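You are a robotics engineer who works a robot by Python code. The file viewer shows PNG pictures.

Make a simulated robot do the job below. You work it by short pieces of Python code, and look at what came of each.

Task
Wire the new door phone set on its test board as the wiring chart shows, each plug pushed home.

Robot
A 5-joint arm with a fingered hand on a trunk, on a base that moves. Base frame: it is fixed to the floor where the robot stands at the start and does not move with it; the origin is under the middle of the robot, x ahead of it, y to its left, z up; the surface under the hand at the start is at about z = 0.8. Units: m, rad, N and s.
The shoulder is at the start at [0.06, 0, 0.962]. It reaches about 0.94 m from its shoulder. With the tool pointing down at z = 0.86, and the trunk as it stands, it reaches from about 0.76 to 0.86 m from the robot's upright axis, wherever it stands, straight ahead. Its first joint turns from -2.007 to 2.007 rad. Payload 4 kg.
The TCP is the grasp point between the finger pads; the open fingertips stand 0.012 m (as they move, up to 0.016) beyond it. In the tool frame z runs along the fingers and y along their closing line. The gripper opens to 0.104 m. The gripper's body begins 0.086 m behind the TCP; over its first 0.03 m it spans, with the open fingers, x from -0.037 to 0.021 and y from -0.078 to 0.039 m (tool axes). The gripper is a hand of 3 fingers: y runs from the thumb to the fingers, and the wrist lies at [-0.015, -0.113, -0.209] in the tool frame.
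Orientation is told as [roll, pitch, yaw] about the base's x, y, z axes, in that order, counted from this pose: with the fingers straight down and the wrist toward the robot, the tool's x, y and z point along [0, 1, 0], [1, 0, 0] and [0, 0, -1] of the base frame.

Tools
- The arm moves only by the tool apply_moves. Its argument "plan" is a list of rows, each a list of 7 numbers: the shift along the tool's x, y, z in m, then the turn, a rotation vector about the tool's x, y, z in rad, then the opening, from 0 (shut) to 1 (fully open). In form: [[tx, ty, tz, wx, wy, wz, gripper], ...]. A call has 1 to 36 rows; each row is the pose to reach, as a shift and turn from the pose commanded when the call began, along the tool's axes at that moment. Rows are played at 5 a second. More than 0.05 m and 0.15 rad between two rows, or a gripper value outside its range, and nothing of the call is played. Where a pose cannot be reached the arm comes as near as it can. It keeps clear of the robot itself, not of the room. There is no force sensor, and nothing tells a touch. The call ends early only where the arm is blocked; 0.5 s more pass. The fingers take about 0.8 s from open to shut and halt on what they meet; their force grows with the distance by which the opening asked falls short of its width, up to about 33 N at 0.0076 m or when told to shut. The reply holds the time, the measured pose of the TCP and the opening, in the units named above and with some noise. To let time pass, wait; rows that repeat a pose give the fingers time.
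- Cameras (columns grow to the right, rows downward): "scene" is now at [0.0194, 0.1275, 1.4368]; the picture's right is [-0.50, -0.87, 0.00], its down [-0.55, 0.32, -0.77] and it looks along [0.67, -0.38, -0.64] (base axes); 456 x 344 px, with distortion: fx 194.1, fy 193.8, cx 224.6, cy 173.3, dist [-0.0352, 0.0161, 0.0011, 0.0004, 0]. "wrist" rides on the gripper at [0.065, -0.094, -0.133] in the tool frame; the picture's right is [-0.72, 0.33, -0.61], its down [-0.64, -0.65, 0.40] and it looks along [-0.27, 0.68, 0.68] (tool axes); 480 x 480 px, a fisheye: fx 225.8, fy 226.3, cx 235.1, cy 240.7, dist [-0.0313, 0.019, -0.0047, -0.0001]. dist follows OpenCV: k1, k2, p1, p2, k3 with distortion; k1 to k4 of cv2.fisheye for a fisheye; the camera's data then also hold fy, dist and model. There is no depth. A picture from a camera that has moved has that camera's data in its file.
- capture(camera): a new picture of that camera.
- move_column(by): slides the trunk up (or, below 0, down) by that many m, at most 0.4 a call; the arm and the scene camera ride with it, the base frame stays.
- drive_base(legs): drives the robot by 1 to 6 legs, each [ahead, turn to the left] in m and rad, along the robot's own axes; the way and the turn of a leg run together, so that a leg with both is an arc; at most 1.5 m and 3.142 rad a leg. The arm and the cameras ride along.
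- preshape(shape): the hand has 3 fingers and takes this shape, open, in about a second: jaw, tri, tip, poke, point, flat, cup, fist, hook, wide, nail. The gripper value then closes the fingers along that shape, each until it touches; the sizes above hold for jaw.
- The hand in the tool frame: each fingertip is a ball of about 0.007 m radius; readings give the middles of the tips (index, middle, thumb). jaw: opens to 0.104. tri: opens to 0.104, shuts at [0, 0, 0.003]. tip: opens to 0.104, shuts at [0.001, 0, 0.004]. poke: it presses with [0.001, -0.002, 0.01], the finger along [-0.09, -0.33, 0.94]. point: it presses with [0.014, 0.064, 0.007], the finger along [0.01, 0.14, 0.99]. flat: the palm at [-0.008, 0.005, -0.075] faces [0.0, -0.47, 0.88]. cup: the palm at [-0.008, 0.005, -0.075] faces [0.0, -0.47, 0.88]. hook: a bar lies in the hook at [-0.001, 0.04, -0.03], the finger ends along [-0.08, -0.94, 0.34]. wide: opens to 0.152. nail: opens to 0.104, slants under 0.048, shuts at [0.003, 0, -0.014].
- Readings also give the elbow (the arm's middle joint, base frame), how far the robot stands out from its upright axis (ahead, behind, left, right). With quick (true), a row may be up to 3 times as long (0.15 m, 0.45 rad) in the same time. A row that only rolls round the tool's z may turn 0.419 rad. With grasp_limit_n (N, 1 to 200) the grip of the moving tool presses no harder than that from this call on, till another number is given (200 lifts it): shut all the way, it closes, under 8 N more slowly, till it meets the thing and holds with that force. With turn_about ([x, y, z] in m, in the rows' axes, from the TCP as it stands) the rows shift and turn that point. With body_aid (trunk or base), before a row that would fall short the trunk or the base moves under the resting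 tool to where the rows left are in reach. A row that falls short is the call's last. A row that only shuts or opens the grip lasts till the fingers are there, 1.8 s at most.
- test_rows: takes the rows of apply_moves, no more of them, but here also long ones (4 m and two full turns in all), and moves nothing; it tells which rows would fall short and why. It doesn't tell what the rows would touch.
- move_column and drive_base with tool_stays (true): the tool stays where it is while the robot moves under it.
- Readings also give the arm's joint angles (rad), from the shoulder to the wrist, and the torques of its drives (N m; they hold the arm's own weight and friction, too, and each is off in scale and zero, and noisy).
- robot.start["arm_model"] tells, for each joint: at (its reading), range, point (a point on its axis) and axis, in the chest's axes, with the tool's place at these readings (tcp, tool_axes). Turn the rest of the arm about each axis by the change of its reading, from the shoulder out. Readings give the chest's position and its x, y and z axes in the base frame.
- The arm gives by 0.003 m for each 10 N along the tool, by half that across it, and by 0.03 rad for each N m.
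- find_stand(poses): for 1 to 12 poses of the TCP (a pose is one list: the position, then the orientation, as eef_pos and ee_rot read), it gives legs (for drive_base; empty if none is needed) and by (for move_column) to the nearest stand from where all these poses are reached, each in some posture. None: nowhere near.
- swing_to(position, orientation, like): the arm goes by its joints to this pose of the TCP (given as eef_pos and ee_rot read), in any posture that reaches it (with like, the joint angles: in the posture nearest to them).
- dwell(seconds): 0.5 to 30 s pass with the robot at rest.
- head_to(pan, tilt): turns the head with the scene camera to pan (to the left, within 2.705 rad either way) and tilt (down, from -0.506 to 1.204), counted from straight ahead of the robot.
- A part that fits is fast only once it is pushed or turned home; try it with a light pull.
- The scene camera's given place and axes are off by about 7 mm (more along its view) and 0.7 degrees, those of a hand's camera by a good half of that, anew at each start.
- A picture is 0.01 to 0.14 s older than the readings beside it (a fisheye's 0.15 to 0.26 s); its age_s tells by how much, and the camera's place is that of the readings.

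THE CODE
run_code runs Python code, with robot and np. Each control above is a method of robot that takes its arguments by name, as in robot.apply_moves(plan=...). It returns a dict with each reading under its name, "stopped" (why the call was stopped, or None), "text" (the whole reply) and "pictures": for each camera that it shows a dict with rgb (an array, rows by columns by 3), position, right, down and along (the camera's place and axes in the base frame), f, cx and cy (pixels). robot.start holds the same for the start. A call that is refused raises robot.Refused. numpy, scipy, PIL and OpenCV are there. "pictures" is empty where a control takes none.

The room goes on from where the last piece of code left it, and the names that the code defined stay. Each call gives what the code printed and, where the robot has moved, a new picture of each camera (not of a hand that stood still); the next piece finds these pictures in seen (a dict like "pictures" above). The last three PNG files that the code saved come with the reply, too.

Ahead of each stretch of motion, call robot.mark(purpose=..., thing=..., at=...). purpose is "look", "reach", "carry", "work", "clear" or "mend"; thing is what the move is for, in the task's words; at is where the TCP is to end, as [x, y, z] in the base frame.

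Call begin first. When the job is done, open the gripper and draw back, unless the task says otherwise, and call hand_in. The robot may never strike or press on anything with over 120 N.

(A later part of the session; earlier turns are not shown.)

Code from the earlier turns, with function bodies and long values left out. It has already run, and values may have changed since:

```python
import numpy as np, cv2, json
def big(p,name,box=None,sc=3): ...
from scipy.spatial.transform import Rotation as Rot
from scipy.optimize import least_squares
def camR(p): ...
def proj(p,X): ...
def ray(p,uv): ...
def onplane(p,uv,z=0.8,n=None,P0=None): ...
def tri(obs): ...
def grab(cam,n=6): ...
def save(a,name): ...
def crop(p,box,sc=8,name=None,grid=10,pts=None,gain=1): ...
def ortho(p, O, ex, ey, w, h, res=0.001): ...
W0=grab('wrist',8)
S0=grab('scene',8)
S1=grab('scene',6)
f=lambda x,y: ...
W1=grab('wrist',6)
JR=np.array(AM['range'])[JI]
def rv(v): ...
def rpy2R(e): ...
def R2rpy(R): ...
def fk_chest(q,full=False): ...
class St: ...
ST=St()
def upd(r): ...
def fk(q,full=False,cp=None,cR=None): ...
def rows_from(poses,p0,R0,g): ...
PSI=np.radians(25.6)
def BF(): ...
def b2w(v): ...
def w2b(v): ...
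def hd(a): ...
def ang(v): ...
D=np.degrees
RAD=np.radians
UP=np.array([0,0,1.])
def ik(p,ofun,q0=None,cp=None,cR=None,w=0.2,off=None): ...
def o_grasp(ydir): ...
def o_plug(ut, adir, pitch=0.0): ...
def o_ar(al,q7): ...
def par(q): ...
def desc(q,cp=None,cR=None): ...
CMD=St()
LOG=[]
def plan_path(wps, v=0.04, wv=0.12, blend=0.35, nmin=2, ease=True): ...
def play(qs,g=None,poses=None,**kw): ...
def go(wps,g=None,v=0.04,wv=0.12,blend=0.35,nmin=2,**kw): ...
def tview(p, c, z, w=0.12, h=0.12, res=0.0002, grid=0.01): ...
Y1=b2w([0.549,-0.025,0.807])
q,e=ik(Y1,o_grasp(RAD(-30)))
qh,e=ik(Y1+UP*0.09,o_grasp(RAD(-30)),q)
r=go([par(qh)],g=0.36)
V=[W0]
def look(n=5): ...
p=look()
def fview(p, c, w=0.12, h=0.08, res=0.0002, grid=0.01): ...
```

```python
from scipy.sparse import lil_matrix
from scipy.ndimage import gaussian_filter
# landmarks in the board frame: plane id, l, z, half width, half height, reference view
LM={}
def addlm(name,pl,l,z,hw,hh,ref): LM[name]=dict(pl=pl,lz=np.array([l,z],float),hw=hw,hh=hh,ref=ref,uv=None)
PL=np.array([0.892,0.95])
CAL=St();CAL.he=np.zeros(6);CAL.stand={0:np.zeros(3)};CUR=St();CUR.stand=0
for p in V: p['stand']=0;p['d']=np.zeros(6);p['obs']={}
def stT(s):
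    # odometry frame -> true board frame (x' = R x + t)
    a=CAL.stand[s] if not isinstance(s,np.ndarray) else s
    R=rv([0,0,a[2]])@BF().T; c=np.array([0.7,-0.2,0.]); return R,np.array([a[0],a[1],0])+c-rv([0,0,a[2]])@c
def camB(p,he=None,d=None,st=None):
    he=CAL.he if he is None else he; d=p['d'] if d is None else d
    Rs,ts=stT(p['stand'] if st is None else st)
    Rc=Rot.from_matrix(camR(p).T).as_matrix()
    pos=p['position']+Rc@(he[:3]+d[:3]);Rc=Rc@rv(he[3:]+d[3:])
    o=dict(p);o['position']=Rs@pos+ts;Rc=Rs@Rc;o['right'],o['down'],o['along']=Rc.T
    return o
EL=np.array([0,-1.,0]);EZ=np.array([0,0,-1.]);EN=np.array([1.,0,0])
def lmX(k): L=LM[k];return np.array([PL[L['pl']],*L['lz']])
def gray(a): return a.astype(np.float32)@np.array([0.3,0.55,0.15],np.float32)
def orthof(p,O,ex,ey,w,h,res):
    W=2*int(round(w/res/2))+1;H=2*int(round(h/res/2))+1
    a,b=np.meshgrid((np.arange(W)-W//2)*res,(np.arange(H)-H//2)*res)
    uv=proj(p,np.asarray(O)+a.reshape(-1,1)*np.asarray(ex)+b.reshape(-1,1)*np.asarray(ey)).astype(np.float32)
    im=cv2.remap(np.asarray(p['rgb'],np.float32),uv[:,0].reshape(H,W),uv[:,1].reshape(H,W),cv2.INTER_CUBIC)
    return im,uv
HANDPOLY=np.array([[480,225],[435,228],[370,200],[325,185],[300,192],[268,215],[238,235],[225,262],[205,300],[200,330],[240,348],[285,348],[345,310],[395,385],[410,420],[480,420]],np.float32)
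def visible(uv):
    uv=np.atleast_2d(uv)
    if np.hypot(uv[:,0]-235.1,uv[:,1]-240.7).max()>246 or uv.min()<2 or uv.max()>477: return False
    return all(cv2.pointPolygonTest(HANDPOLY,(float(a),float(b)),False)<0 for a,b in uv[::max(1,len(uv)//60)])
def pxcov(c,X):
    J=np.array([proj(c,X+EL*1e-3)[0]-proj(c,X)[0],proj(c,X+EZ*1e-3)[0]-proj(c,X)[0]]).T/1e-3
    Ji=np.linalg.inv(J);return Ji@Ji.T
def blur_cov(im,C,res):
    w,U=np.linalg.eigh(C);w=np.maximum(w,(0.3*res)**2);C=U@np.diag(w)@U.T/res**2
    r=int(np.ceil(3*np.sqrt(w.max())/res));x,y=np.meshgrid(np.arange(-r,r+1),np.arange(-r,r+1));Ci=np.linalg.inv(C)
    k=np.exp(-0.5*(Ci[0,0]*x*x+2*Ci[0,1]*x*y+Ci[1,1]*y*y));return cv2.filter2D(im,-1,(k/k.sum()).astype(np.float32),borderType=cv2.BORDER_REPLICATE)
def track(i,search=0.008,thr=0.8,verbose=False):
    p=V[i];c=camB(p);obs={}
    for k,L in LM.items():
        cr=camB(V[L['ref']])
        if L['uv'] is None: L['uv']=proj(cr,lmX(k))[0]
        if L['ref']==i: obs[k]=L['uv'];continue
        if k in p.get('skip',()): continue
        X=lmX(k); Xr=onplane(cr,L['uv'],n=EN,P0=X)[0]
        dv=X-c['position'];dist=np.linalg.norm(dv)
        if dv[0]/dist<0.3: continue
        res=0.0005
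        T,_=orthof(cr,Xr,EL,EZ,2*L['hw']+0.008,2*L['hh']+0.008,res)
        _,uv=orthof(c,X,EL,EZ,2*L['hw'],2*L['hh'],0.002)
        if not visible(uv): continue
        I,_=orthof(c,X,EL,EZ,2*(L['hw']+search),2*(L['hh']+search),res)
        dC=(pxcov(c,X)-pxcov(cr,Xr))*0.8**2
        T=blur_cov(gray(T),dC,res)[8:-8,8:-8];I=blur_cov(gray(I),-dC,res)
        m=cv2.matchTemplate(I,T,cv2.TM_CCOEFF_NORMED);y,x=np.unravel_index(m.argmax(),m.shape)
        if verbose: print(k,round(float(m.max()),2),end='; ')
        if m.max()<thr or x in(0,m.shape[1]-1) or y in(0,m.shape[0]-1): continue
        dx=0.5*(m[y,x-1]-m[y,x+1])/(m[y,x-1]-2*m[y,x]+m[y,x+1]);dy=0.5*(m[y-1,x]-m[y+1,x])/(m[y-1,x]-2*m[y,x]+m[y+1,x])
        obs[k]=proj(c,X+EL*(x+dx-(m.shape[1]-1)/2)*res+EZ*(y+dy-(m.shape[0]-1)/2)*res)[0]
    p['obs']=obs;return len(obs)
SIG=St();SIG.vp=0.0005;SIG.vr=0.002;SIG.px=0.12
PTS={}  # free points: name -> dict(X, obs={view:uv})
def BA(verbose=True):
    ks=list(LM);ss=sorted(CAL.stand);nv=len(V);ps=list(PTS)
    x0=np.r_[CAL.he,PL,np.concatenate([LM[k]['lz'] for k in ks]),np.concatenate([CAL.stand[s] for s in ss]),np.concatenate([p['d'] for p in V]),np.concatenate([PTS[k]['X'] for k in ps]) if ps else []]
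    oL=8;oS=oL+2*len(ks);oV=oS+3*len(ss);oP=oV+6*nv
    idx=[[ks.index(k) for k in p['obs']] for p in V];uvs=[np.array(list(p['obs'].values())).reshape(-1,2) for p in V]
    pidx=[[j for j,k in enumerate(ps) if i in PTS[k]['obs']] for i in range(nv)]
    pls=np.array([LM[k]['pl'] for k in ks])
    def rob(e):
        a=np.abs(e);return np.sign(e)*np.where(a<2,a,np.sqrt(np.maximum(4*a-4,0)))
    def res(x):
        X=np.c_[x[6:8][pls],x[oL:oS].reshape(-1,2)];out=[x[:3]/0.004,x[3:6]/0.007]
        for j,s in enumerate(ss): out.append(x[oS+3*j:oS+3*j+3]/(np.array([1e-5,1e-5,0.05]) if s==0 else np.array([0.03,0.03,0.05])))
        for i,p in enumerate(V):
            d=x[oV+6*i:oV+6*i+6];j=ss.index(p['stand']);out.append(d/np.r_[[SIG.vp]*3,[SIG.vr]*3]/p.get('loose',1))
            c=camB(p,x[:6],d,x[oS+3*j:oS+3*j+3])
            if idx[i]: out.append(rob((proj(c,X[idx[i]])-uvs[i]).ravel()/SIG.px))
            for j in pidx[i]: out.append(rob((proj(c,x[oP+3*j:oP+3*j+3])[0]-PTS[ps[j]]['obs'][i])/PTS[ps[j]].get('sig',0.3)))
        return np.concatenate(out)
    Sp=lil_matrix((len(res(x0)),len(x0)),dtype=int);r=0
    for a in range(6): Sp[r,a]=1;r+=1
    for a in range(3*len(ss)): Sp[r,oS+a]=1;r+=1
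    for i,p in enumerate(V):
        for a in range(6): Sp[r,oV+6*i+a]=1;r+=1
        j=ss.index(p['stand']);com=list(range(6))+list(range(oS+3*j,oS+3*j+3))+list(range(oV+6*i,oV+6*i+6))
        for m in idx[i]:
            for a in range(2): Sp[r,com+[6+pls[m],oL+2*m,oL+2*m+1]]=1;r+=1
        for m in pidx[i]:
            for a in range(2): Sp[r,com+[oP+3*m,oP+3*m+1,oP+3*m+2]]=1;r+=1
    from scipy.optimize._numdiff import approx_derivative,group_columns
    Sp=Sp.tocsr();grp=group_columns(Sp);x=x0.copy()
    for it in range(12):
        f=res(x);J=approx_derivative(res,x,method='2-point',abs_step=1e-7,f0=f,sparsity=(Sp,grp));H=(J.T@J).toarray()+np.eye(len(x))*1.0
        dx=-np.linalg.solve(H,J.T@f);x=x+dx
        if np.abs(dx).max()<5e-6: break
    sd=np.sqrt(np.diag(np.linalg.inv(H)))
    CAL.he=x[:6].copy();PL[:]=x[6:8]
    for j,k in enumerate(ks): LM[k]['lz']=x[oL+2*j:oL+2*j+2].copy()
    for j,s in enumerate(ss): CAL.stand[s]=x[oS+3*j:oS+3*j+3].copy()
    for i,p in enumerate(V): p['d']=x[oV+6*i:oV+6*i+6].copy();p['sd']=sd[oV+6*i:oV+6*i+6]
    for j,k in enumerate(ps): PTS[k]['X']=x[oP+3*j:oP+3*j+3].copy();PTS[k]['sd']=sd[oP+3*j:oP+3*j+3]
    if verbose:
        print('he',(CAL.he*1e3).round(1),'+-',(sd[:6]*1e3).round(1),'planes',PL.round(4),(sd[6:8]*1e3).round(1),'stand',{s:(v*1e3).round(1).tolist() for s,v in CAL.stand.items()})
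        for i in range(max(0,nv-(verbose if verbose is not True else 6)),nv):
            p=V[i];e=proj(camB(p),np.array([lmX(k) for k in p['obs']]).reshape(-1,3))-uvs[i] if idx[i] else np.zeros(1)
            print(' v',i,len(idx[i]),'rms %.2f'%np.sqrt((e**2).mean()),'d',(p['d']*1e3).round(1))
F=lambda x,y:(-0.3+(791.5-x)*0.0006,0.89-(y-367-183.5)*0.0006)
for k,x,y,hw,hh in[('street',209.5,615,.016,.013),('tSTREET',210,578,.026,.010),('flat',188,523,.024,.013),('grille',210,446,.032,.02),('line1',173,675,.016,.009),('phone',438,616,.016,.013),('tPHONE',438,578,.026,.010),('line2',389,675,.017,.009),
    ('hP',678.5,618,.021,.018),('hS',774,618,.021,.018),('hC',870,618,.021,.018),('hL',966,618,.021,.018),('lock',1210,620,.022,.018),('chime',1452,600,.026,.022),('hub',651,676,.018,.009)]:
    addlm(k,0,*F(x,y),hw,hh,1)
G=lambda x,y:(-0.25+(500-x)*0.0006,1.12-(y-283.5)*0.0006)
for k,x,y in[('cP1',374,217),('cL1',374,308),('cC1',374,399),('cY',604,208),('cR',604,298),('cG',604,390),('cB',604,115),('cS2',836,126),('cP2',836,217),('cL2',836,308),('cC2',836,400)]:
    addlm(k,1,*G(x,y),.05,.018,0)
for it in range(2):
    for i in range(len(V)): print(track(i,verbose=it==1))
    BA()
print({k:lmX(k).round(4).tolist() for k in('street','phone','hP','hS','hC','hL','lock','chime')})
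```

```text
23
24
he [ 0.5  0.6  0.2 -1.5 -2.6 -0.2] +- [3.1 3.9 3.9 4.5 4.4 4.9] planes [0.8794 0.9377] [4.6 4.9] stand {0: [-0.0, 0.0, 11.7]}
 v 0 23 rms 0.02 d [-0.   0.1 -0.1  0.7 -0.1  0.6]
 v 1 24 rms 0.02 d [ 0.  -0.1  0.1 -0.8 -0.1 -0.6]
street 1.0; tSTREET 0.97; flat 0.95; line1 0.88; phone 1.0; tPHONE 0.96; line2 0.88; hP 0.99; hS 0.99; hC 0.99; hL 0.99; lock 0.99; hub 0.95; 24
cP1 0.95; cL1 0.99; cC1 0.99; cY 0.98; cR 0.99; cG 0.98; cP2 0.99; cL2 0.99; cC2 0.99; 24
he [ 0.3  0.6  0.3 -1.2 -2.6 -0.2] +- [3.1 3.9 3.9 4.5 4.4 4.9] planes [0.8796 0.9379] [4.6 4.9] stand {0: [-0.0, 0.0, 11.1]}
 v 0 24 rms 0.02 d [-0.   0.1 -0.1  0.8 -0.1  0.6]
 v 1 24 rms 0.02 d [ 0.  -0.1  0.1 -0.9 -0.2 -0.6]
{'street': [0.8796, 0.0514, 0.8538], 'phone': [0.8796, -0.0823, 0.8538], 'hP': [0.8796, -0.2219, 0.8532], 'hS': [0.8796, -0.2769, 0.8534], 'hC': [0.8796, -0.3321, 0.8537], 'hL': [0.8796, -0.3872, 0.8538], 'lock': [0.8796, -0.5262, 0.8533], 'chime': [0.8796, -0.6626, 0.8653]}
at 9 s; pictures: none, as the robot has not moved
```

```python
def B2O(X,s=None):
    R,t=stT(CUR.stand if s is None else s);return (np.asarray(X,float)-t)@R
def O2B(X,s=None):
    R,t=stT(CUR.stand if s is None else s);return np.asarray(X,float)@R.T+t
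def ticks(im,cx,cy,w,h,res,grid):
    H,W=im.shape[:2]
    for l in np.arange(np.ceil((cx-w/2)/grid),(cx+w/2)/grid)*grid:
        X=int(round(W/2-(l-cx)/res));cv2.line(im,(X,0),(X,7),(255,0,255),1);cv2.putText(im,'%d'%round(l*1000),(X-12,20),0,0.38,(255,0,255),1)
    for n in np.arange(np.ceil((cy-h/2)/grid),(cy+h/2)/grid)*grid:
        Y=int(round(H/2-(n-cy)/res));cv2.line(im,(0,Y),(7,Y),(255,0,255),1);cv2.putText(im,'%d'%round(n*1000),(9,Y+4),0,0.38,(255,0,255),1)
    return im
def tB(c,X,w=0.1,h=0.1,res=0.0002,grid=0.01): return ticks(ortho(c,X,EL,-EN,w,h,res),X[1],X[0],w,h,res,grid)
def fB(c,X,w=0.1,h=0.1,res=0.0002,grid=0.01): return ticks(ortho(c,X,EL,EZ,w,h,res),X[1],X[2],w,h,res,grid)
def look(n=5,ba=True,search=0.008,skip=(),verbose=1):
    p=grab('wrist',n); p.update(tp=ST.p.copy(),tR=ST.R.copy(),cp=CMD.p.copy(),cR=CMD.R.copy(),base=ST.base.copy(),tips=np.array(ST.r['fingertips']),stand=CUR.stand,d=np.zeros(6),obs={},skip=skip,q=ST.q.copy());V.append(p)
    if ba:
        track(len(V)-1,search);BA(False);track(len(V)-1,0.004);BA(verbose)
    return p
qh,e=ik(Y1+UP*0.048,o_grasp(RAD(-30)),q)
r=go([par(qh)],g=0.30,v=0.03);print(r['fingertips'])
p=look(verbose=3)
print('cam in CMD',CMD.R.T@(p['position']-CMD.p),(camR(p)@CMD.R).round(4))
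save(np.hstack([tB(camB(p),[0.53,-0.015,0.818]) for p in V]),'a.png')
save(np.vstack([fB(camB(p),[PL[0],-0.02,0.835],0.3,0.08) for p in V]),'b.png')
crop(p,(150,230,290,380),8,'c.png')
```

```text
t 9.5 tcp(b) [ 0.5493 -0.0263  0.8542]  meas-cmd mm [ 0.3 -1.3 -0.8] mrad [-5.  0.  4.] w 0.0325 chest z 0.9618
[[-0.0004, 0.0235, 0.0049], [-0.0093, -0.0037, -0.0476], [0.0001, -0.0247, 0.0026]]
he [-1.2  5.6  3.9  0.9  7.  -1.6] +- [3.1 3.8 3.9 4.  3.9 4.6] planes [0.8877 0.9468] [4.3 4.5] stand {0: [-0.0, -0.0, 13.5]}
 v 0 24 rms 0.03 d [ 0.3  0.   0.1 -0.6  0.8  1.4]
 v 1 24 rms 0.05 d [-0.2  0.4  1.7 -2.2 -1.1 -2.3]
 v 2 21 rms 0.06 d [-0.1 -0.3 -1.7  2.9  0.9  0.7]
cam in CMD [ 0.06478777 -0.09198521 -0.13270336] [[-0.7146  0.3311 -0.6163]
 [-0.645  -0.6529  0.3971]
 [-0.2709  0.6813  0.68  ]]
at 10 s; pictures: scene, wrist, a.png, b.png, c.png
```

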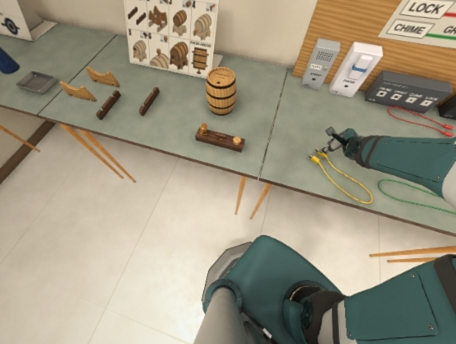

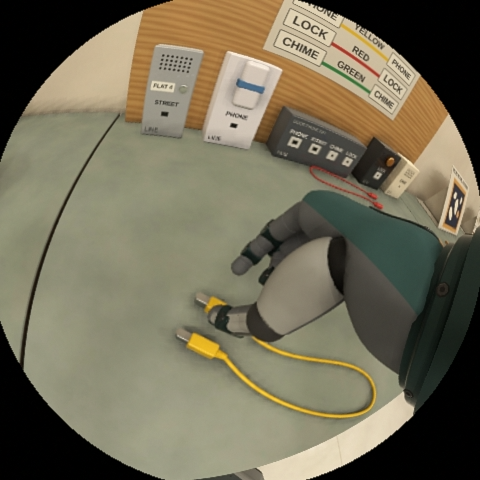

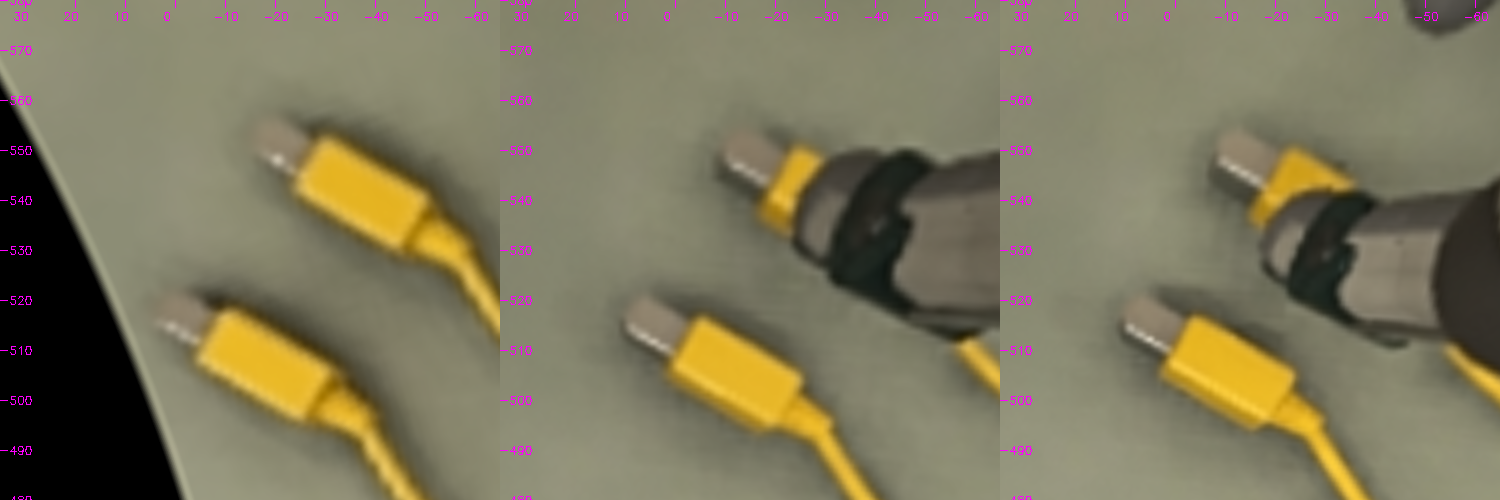

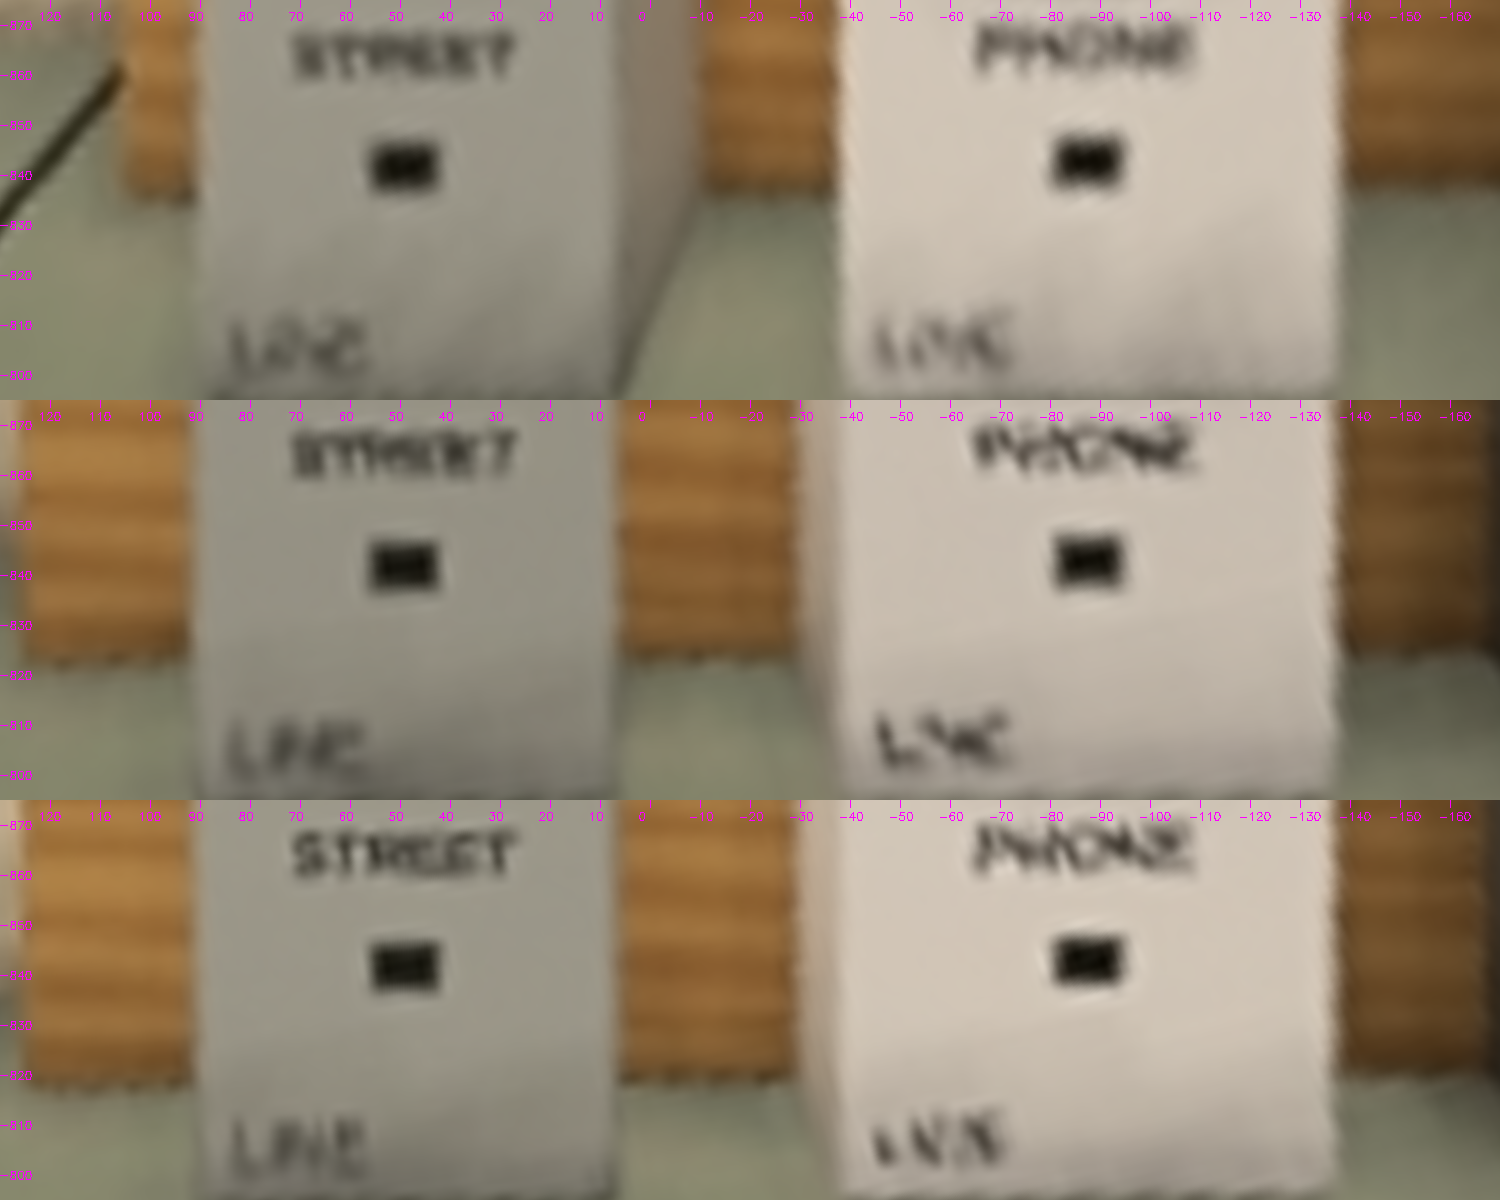

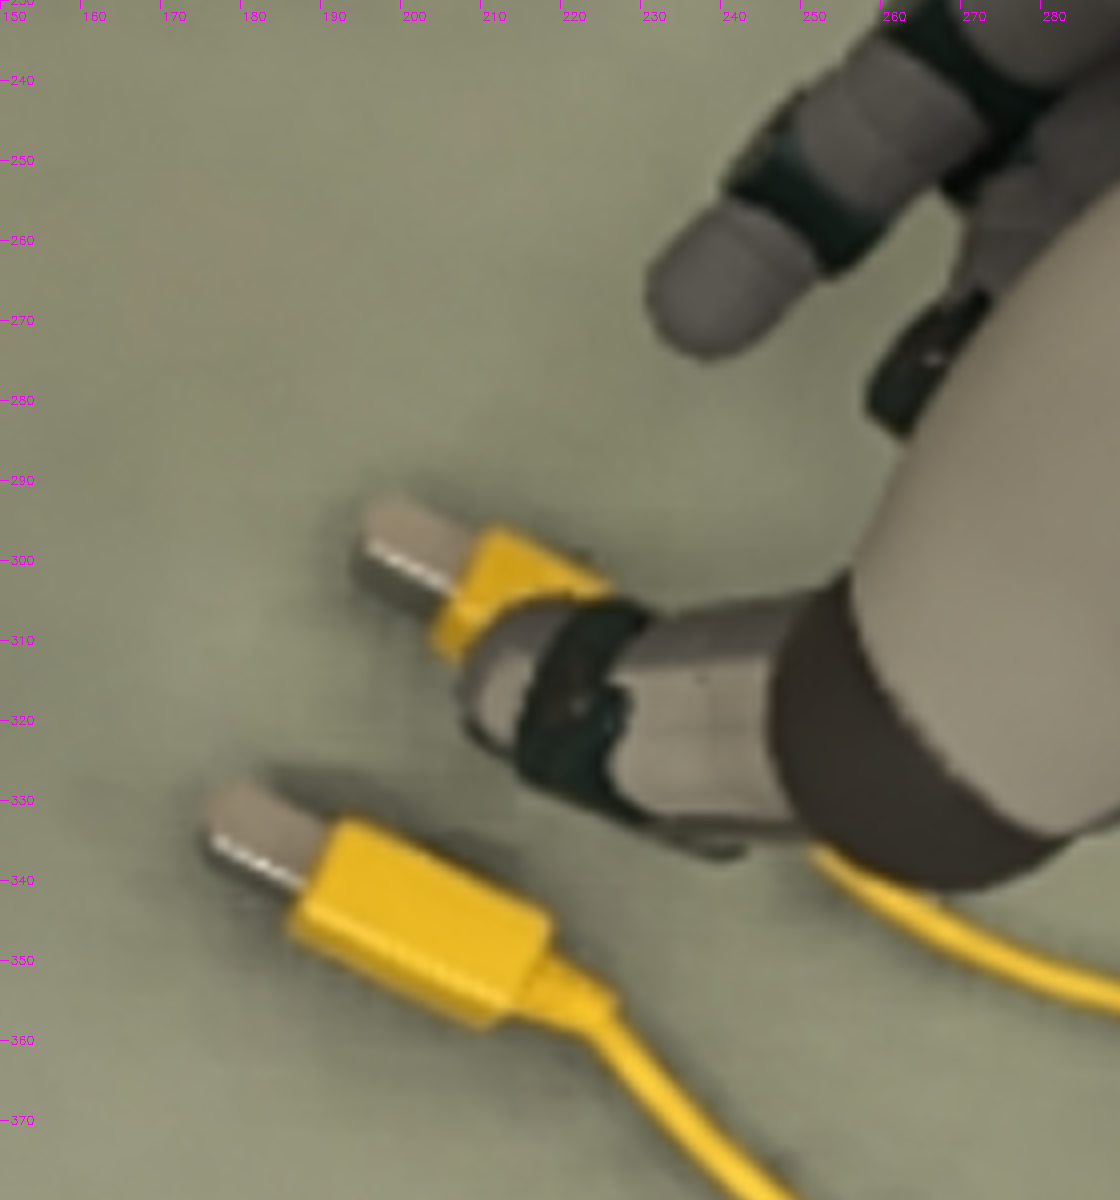

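```python
CAMp=np.array([0.0648,-0.0937,-0.1330]); CAMR=Rot.from_matrix(np.mean([(camR(p)@p['tR']).T for p in V],0)).as_matrix()
def fuse(p,free=True):
    if 'raw' not in p: p['raw']={k:p[k].copy() for k in('position','right','down','along')}
    r=p['raw'];Rc=Rot.from_matrix(np.array([r['right'],r['down'],r['along']]).T).as_matrix()
    R1=Rc@CAMR.T
    Rm=Rot.from_matrix(np.array([R1,p['tR']])).mean().as_matrix()
    P=[r['position']-Rm@CAMp,p['tp']];w=[1,1.3]
    if free and 'cp' in p: P.append(p['cp']);w.append(1.5)
    Pm=np.average(P,0,w);p['fp']=Pm;p['fR']=Rm
    p['position']=Pm+Rm@CAMp;p['right'],p['down'],p['along']=(Rm@CAMR).T
for p in V: fuse(p)
SIG.vp=0.0006;SIG.vr=0.002;SIG.px=0.08
def look(n=5,ba=True,search=0.008,skip=(),verbose=1,free=True):
    p=grab('wrist',n); p.update(tp=ST.p.copy(),tR=ST.R.copy(),cp=CMD.p.copy(),cR=CMD.R.copy(),base=ST.base.copy(),tips=np.array(ST.r['fingertips']),stand=CUR.stand,d=np.zeros(6),obs={},skip=skip,q=ST.q.copy(),width=ST.r['width']);fuse(p,free);V.append(p)
    if not free: p['loose']=2
    if ba:
        track(len(V)-1,search);BA(False);track(len(V)-1,0.004);BA(verbose)
    return p
BA()
save(np.hstack([crop(V[0],(0,262,36,298),16,grid=5),crop(V[1],(180,333,216,369),16,grid=5)]),'a.png')
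save(np.hstack([crop(V[2],(172,322,232,366),16,grid=5),crop(V[2],(190,285,225,329),16,grid=5)]),'b.png')
save(np.vstack([fB(camB(p),[PL[0],-0.1,0.80],0.45,0.04,0.0003) for p in V]),'c.png')
```

```text
he [-1.3  4.9  3.7  1.2  6.7 -2.7] +- [3.  3.8 3.9 3.4 3.9 4.5] planes [0.8901 0.9496] [4.3 4.5] stand {0: [0.0, 0.0, 12.4]}
 v 0 24 rms 0.02 d [ 0.4  0.   0.2 -0.4  0.4  0.5]
 v 1 24 rms 0.03 d [-0.3  1.2  1.7 -0.9 -0.  -1.1]
 v 2 21 rms 0.06 d [-0.1 -1.1 -1.8  1.3  0.1  0.3]
at 10 s; pictures: a.png, b.png, c.png
```

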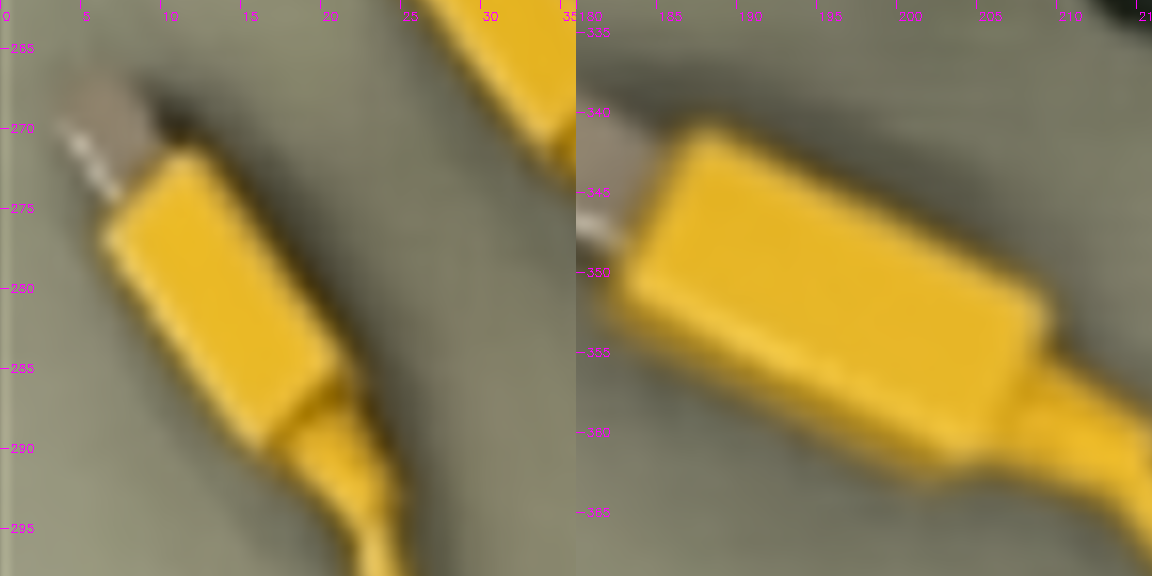

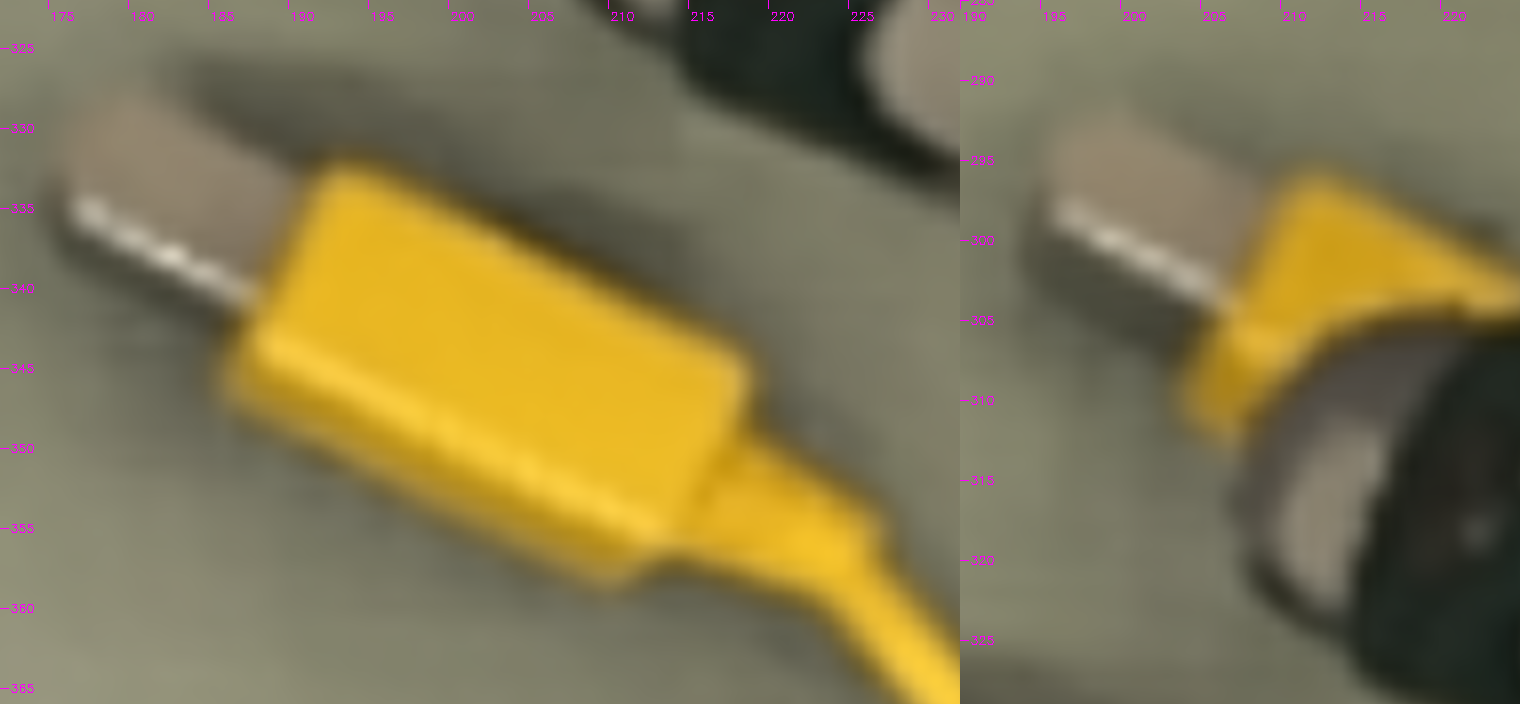

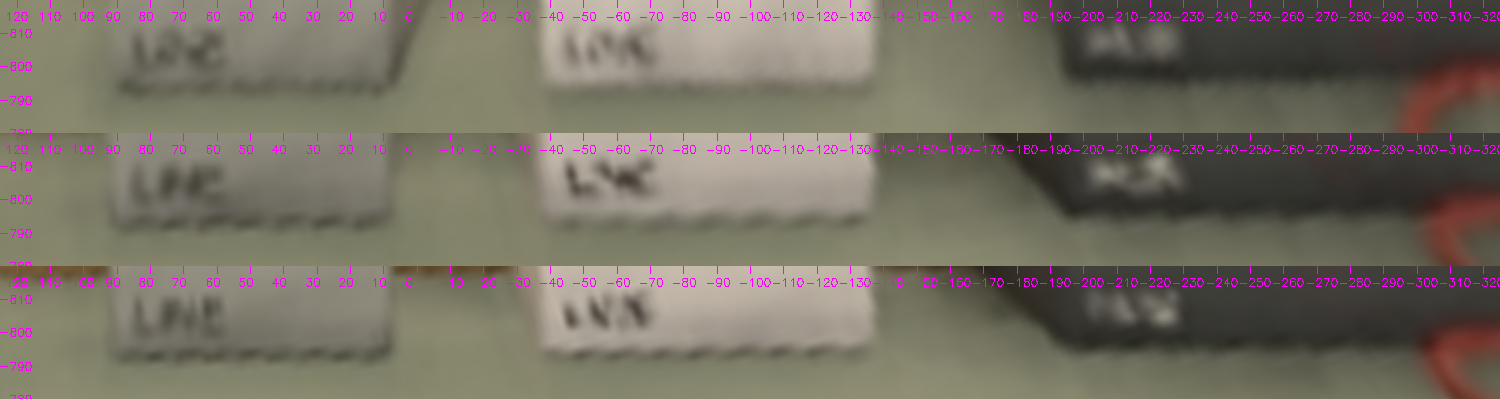

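```python
def addpt(k,obs,sig=0.3):
    obs={i:np.array(u,float) for i,u in obs.items()}
    X,e=tri([(camB(V[i]),u) for i,u in obs.items()]);PTS[k]=dict(X=X,obs=obs,sig=sig)
addpt('fl',{0:(6.25,276.75),1:(182.75,351.1),2:(187.6,343.6)})
addpt('fr',{0:(11.6,270.9),1:(187.75,340.6),2:(192.9,331.7)})
addpt('rr',{0:(21.6,284.4),1:(210,351.75),2:(219.5,345)})
addpt('rl',{0:(16.1,290.4),1:(204.6,361.75),2:(213.6,356.1)})
BA()
for k,v in PTS.items(): print(k,v['X'].round(4),v['sd'].round(4),[(proj(camB(V[i]),v['X'])[0]-u).round(2).tolist() for i,u in v['obs'].items()])
X={k:v['X'] for k,v in PTS.items()}
print('W',np.linalg.norm(X['fl']-X['fr']),np.linalg.norm(X['rl']-X['rr']),'L',np.linalg.norm(X['fl']-X['rl']),np.linalg.norm(X['fr']-X['rr']))
for k,i,u in[('rl',2,(210.1,359.2)),('fl',2,(185.6,346.25)),('rl',1,(202,363.6))]:
    hs=np.arange(0,0.03,0.0002);e=[np.linalg.norm(proj(camB(V[i]),X[k]-UP*h)[0]-u) for h in hs];print(k,i,'H',hs[np.argmin(e)],min(e))
print({k:lmX(k).round(4).tolist() for k in('street','phone','hP','hS','hC','hL','lock')})
```

```text
he [-1.9  5.5  4.3  2.   6.3 -2.7] +- [3.  3.8 3.9 3.4 3.9 4.5] planes [0.8904 0.95  ] [4.3 4.5] stand {0: [0.0, 0.0, 11.1]}
 v 0 24 rms 0.02 d [0.4 0.1 0.2 0.1 0.4 0.5]
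 v 1 24 rms 0.03 d [-0.6  1.1  1.9 -1.   0.4 -0.8]
 v 2 21 rms 0.06 d [ 0.2 -1.1 -1.9  1.1 -0.2  0.1]
fl [0.5102 0.0013 0.8063] [0.004  0.0039 0.0052] [[-0.07, 0.13], [0.0, -0.3], [0.0, 0.16]]
fr [ 0.5213 -0.0045  0.8058] [0.004  0.0039 0.0052] [[-0.03, 0.18], [-0.28, -0.08], [0.22, -0.04]]
rr [ 0.5084 -0.027   0.805 ] [0.004  0.004  0.0052] [[-0.1, 0.35], [-0.06, -0.04], [0.02, -0.2]]
rl [ 0.4982 -0.0204  0.8041] [0.004  0.004  0.0052] [[0.04, -0.2], [0.13, -0.23], [-0.08, 0.32]]
W 0.012512935420420597 0.012143924991167504 L 0.024875905037787183 0.02585753298712521
rl 2 H 0.0148 0.36624826620037787
fl 2 H 0.012 0.4306247987062929
rl 1 H 0.016 0.199079022895219
{'street': [0.8904, 0.0503, 0.8407], 'phone': [0.8904, -0.087, 0.8418], 'hP': [0.8904, -0.2303, 0.8424], 'hS': [0.8904, -0.2869, 0.8431], 'hC': [0.8904, -0.3437, 0.8438], 'hL': [0.8904, -0.4004, 0.8445], 'lock': [0.8904, -0.5435, 0.8452]}
at 10 s; pictures: none, as the robot has not moved
```

```python
def camT(he=None,rgb=None):
    he=CAL.he if he is None else he
    o={k:V[0][k] for k in('f','fy','cx','cy','dist','model')};o['position']=CAMp+CAMR@he[:3];o['right'],o['down'],o['along']=(CAMR@rv(he[3:])).T
    if rgb is not None:o['rgb']=rgb
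    return o
def circ(im,box,sc,c,X,r,col):
    d=X-c['position'];d/=np.linalg.norm(d);a=np.cross(d,[1,0,0.3]);a/=np.linalg.norm(a);b=np.cross(d,a)
    t=np.linspace(0,2*np.pi,60);uv=proj(c,X+r*(np.outer(np.cos(t),a)+np.outer(np.sin(t),b)))
    for u,v in uv: cv2.circle(im,(int((u-box[0])*sc),int((v-box[1])*sc)),1,col,-1)
ims=[]
for p,tips in[(W1,[[0,0.058,0.0025],[0,-0.059,0.0015]]),(V[1],[[0,0.0262,0.004],[0,-0.027,0.003]]),(V[2],[[0,0.0233,0.004],[0,-0.024,0.003]])]:
    col=[]
    for X in np.array(tips):
        u=proj(camT(np.zeros(6)),X)[0];box=(int(u[0])-20,int(u[1])-20,int(u[0])+20,int(u[1])+20);im=crop(p,box,12,grid=5)
        circ(im,box,12,camT(np.zeros(6)),X,0.007,(255,0,0));circ(im,box,12,camT(),X,0.007,(0,255,255));col.append(im)
    ims.append(np.vstack(col))
save(np.hstack(ims),'a.png')
```

```text
at 10 s; pictures: a.png
```

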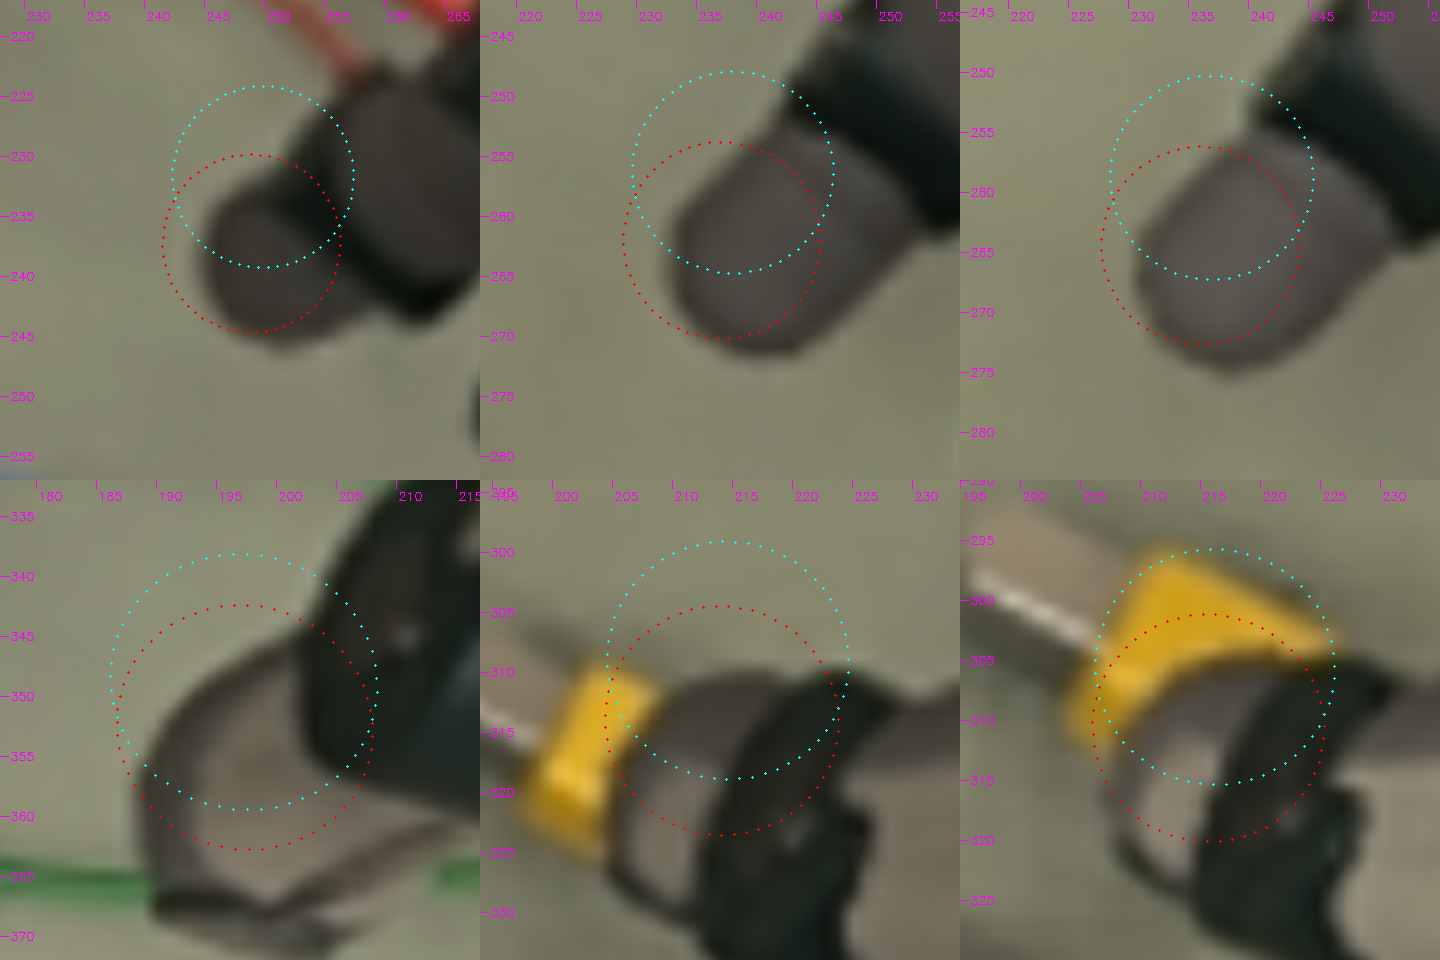

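```python
TOOLOBS=[([0,0.058,0.0025],(251.2,239.4),1.2),([0,0.0262,0.004],(240.7,264.2),1.2),([0,0.0233,0.004],(238.3,267.5),1.2),([0,-0.059,0.0015],(198.5,356.5),2.5),([0,-0.027,0.003],(213.2,318.6),1.5),([0,-0.024,0.003],(216.2,313),1.5)]
CAL.he=np.zeros(10) # pose 6, f scale, cx, cy, k1
def intr(o,he):
    o['f']=225.8*(1+he[6]);o['fy']=226.3*(1+he[6]);o['cx']=235.1+he[7]*226;o['cy']=240.7+he[8]*226;o['dist']=np.array([-0.0313+he[9],0.019,-0.0047,-0.0001]);o['model']='fisheye';return o
def camT(he=None,rgb=None):
    he=CAL.he if he is None else he
    o={};o['position']=CAMp+CAMR@he[:3];o['right'],o['down'],o['along']=(CAMR@rv(he[3:6])).T
    if rgb is not None:o['rgb']=rgb
    return intr(o,he)
def toolB(p,d=None,st=None):
    # true tool pose of a view in the board frame
    d=p['d'] if d is None else d;Rs,ts=stT(p['stand'] if st is None else st)
    return Rs@(p['fp']+d[:3])+ts,Rs@rv(d[3:])@p['fR']
def camB(p,he=None,d=None,st=None):
    he=CAL.he if he is None else he;P,R=toolB(p,d,st)
    o=dict(rgb=p['rgb']);o['position']=P+R@(CAMp+CAMR@he[:3]);o['right'],o['down'],o['along']=(R@CAMR@rv(he[3:6])).T
    return intr(o,he)
LEVEL=[('street','phone',3e-4),('phone','hP',3e-4),('hP','hS',3e-4),('hS','hC',3e-4),('hC','hL',3e-4),('hL','lock',6e-4)]
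HEP=np.array([.003]*3+[.005]*3+[.002,.002,.002,.002])
def BA(verbose=True):
    from scipy.optimize._numdiff import approx_derivative,group_columns
    ks=list(LM);ss=sorted(CAL.stand);nv=len(V);ps=list(PTS);NH=10
    x0=np.r_[CAL.he,PL,np.concatenate([LM[k]['lz'] for k in ks]),np.concatenate([CAL.stand[s] for s in ss]),np.concatenate([p['d'] for p in V]),np.concatenate([PTS[k]['X'] for k in ps]) if ps else []]
    oL=NH+len(PL);oS=oL+2*len(ks);oV=oS+3*len(ss);oP=oV+6*nv
    idx=[[ks.index(k) for k in p['obs']] for p in V];uvs=[np.array(list(p['obs'].values())).reshape(-1,2) for p in V]
    pidx=[[j for j,k in enumerate(ps) if i in PTS[k]['obs']] for i in range(nv)]
    pls=np.array([LM[k]['pl'] for k in ks]);TX=np.array([t[0] for t in TOOLOBS]);TU=np.array([t[1] for t in TOOLOBS]);TS=np.array([t[2] for t in TOOLOBS])
    lv=[(ks.index(a),ks.index(b),s) for a,b,s in LEVEL]
    def rob(e):
        a=np.abs(e);return np.sign(e)*np.where(a<2,a,np.sqrt(np.maximum(4*a-4,0)))
    def res(x):
        X=np.c_[x[NH:oL][pls],x[oL:oS].reshape(-1,2)];out=[x[:NH]/HEP,((proj(camT(x[:NH]),TX)-TU)/TS[:,None]).ravel(),np.array([(X[a,2]-X[b,2])/s for a,b,s in lv])]
        for j,s in enumerate(ss): out.append(x[oS+3*j:oS+3*j+3]/(np.array([1e-5,1e-5,0.05]) if s==0 else np.array([0.03,0.03,0.05])))
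        for i,p in enumerate(V):
            d=x[oV+6*i:oV+6*i+6];j=ss.index(p['stand']);out.append(d/np.r_[[SIG.vp]*3,[SIG.vr]*3]/p.get('loose',1))
            c=camB(p,x[:NH],d,x[oS+3*j:oS+3*j+3])
            if idx[i]: out.append(rob((proj(c,X[idx[i]])-uvs[i]).ravel()/SIG.px))
            for j in pidx[i]: out.append(rob((proj(c,x[oP+3*j:oP+3*j+3])[0]-PTS[ps[j]]['obs'][i])/PTS[ps[j]].get('sig',0.3)))
        return np.concatenate(out)
    Sp=lil_matrix((len(res(x0)),len(x0)),dtype=int);r=0
    for a in range(NH): Sp[r,a]=1;r+=1
    for a in range(2*len(TX)): Sp[r,:NH]=1;r+=1
    for a,b,s in lv: Sp[r,[oL+2*a+1,oL+2*b+1]]=1;r+=1
    for a in range(3*len(ss)): Sp[r,oS+a]=1;r+=1
    for i,p in enumerate(V):
        for a in range(6): Sp[r,oV+6*i+a]=1;r+=1
        j=ss.index(p['stand']);com=list(range(NH))+list(range(oS+3*j,oS+3*j+3))+list(range(oV+6*i,oV+6*i+6))
        for m in idx[i]:
            for a in range(2): Sp[r,com+[NH+pls[m],oL+2*m,oL+2*m+1]]=1;r+=1
        for m in pidx[i]:
            for a in range(2): Sp[r,com+[oP+3*m,oP+3*m+1,oP+3*m+2]]=1;r+=1
    Sp=Sp.tocsr();grp=group_columns(Sp);x=x0.copy()
    for it in range(12):
        f=res(x);J=approx_derivative(res,x,method='2-point',abs_step=1e-7,f0=f,sparsity=(Sp,grp));H=(J.T@J).toarray()+np.eye(len(x))*1.0
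        dx=-np.linalg.solve(H,J.T@f);x=x+dx
        if np.abs(dx).max()<2e-5: break
    sd=np.sqrt(np.diag(np.linalg.inv(H)))
    CAL.he=x[:NH].copy();PL[:]=x[NH:oL]
    for j,k in enumerate(ks): LM[k]['lz']=x[oL+2*j:oL+2*j+2].copy()
    for j,s in enumerate(ss): CAL.stand[s]=x[oS+3*j:oS+3*j+3].copy()
    for i,p in enumerate(V): p['d']=x[oV+6*i:oV+6*i+6].copy();p['sd']=sd[oV+6*i:oV+6*i+6]
    for j,k in enumerate(ps): PTS[k]['X']=x[oP+3*j:oP+3*j+3].copy();PTS[k]['sd']=sd[oP+3*j:oP+3*j+3]
    if verbose:
        print('he',(CAL.he*1e3).round(1),'+-',(sd[:6]*1e3).round(1),'planes',PL.round(4),(sd[NH:oL]*1e3).round(1),'sock z %.4f'%LM['hP']['lz'][1],'stand',CUR.stand,(CAL.stand[CUR.stand]*1e3).round(1))
        for i in range(max(0,nv-(verbose if verbose is not True else 6)),nv):
            p=V[i];e=proj(camB(p),np.array([lmX(k) for k in p['obs']]).reshape(-1,3))-uvs[i] if idx[i] else np.zeros(1)
            print(' v',i,len(idx[i]),'rms %.2f'%np.sqrt((e**2).mean()),'d',(p['d']*1e3).round(1))
for p in V:p['d']=np.zeros(6)
SIG.vp=0.0008
BA()
for i in range(3): track(i,0.004)
BA()
for k,v in PTS.items(): print(k,v['X'].round(4),v['sd'].round(4))
print({k:lmX(k).round(4).tolist() for k in('street','phone','hP','hS','hC','hL','lock')})
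print([ (p['fp']-p.get('cp',p['fp'])).round(4) for p in V])
save(np.vstack([fB(camB(p),[PL[0],-0.1,0.80],0.45,0.04,0.0003) for p in V]),'c.png')
```

```text
he [-1.2 -1.4  3.3  0.9 -0.9 -0.8  0.6  0.3  0.4 -1. ] +- [0.6 1.  1.9 4.  2.8 2.7] planes [0.8913 0.9504] [2.9 3.3] sock z 0.8471 stand 0 [ 0.  -0.   5.6]
 v 0 24 rms 0.40 d [ 0.2 -0.6 -0.1 -0.1 -1.  -0.1]
 v 1 24 rms 0.40 d [ 0.3 -0.1 -2.4 -0.6  1.  -0.2]
 v 2 21 rms 0.36 d [-0.5  0.7  2.5  0.7 -0.2  0.2]
he [-1.5 -1.3  3.5  1.8  0.8 -0.8  0.6  0.6 -0.1 -0.4] +- [0.6 1.  1.9 3.9 2.7 2.6] planes [0.8913 0.9503] [2.9 3.3] sock z 0.8474 stand 0 [0.  0.  8.6]
 v 0 25 rms 0.02 d [ 0.4 -0.8 -0.4  0.2 -0.8  0.1]
 v 1 24 rms 0.03 d [ 0.2 -0.  -2.4 -0.9  0.7 -0.3]
 v 2 21 rms 0.06 d [-0.6  0.8  2.8  0.5 -0.2 -0. ]
fl [0.5151 0.004  0.8137] [0.0014 0.0012 0.0029]
fr [ 0.5261 -0.0018  0.8132] [0.0014 0.0012 0.0029]
rr [ 0.5133 -0.0239  0.8122] [0.0014 0.0012 0.0029]
rl [ 0.5033 -0.0174  0.8114] [0.0013 0.0012 0.0029]
{'street': [0.8913, 0.052, 0.8475], 'phone': [0.8913, -0.0839, 0.8477], 'hP': [0.8913, -0.2258, 0.8474], 'hS': [0.8913, -0.2818, 0.8477], 'hC': [0.8913, -0.3381, 0.848], 'hL': [0.8913, -0.3942, 0.8482], 'lock': [0.8913, -0.536, 0.8481]}
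[array([0., 0., 0.]), array([0., 0., 0.]), array([ 0.0007, -0.0005, -0.0003])]
at 10 s; pictures: c.png
```

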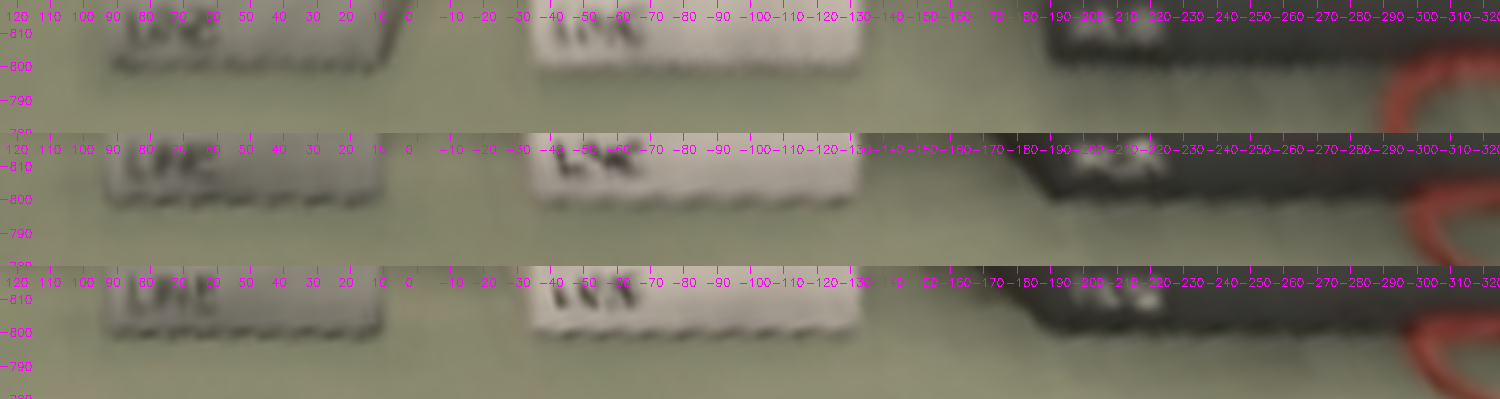

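```python
for i in range(4):
    r=robot.capture(camera='wrist');a=r['pictures']['wrist']
    sh=cv2.phaseCorrelate(gray(V[2]['rgb'])[40:170,130:300],gray(a['rgb'])[40:170,130:300])[0]
    print(r.get('t'),a['age_s'],a['position'],np.round(sh,2))
print(r['text'])
```

```text
None 0.203 [0.415  0.2322 1.0023] [-0.   0.5]
None 0.203 [0.415  0.2322 1.0023] [-0.   0.5]
None 0.203 [0.415  0.2322 1.0023] [-0.    0.51]
None 0.203 [0.415  0.2322 1.0023] [-0.   0.5]
taken
at 10 s; pictures: none, as the robot has not moved
```

```python
r=upd(robot.dwell(seconds=0.5));print(r['t'],r['eef_pos'],r['ee_rot'],r['fingertips'],r['width'])
p=look(verbose=4)
print(cv2.phaseCorrelate(gray(V[2]['rgb'])[40:168,130:258],gray(p['rgb'])[40:168,130:258]))
print(np.abs(V[2]['rgb']-p['rgb']).mean())
```

```text
10.0 [0.5066, 0.2133, 0.8545] [0.378, 0.0, -0.073] [[-0.0004, 0.0235, 0.0049], [-0.0093, -0.0037, -0.0476], [0.0001, -0.0247, 0.0026]] 0.0325
he [-1.5 -1.2  3.1  2.1  0.8 -0.5  0.5  0.5  0.1 -0.3] +- [0.6 1.  1.9 3.8 2.6 2.5] planes [0.889  0.9476] [2.7 3.1] sock z 0.8497 stand 0 [0.  0.  8.4]
 v 0 25 rms 0.03 d [ 0.3 -0.6 -0.3  0.2 -0.9  0.3]
 v 1 24 rms 0.04 d [ 0.5 -0.3 -1.7 -0.9  0.8 -0.2]
 v 2 21 rms 0.05 d [-0.3  0.5  3.7  0.5 -0.2  0.1]
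 v 3 21 rms 0.03 d [-0.5  0.4 -1.6  0.2 -0.  -0.4]
((0.50274454244353, -2.4411863247623558), 0.9796954765915871)
6.124012
at 10 s; pictures: scene, wrist
```

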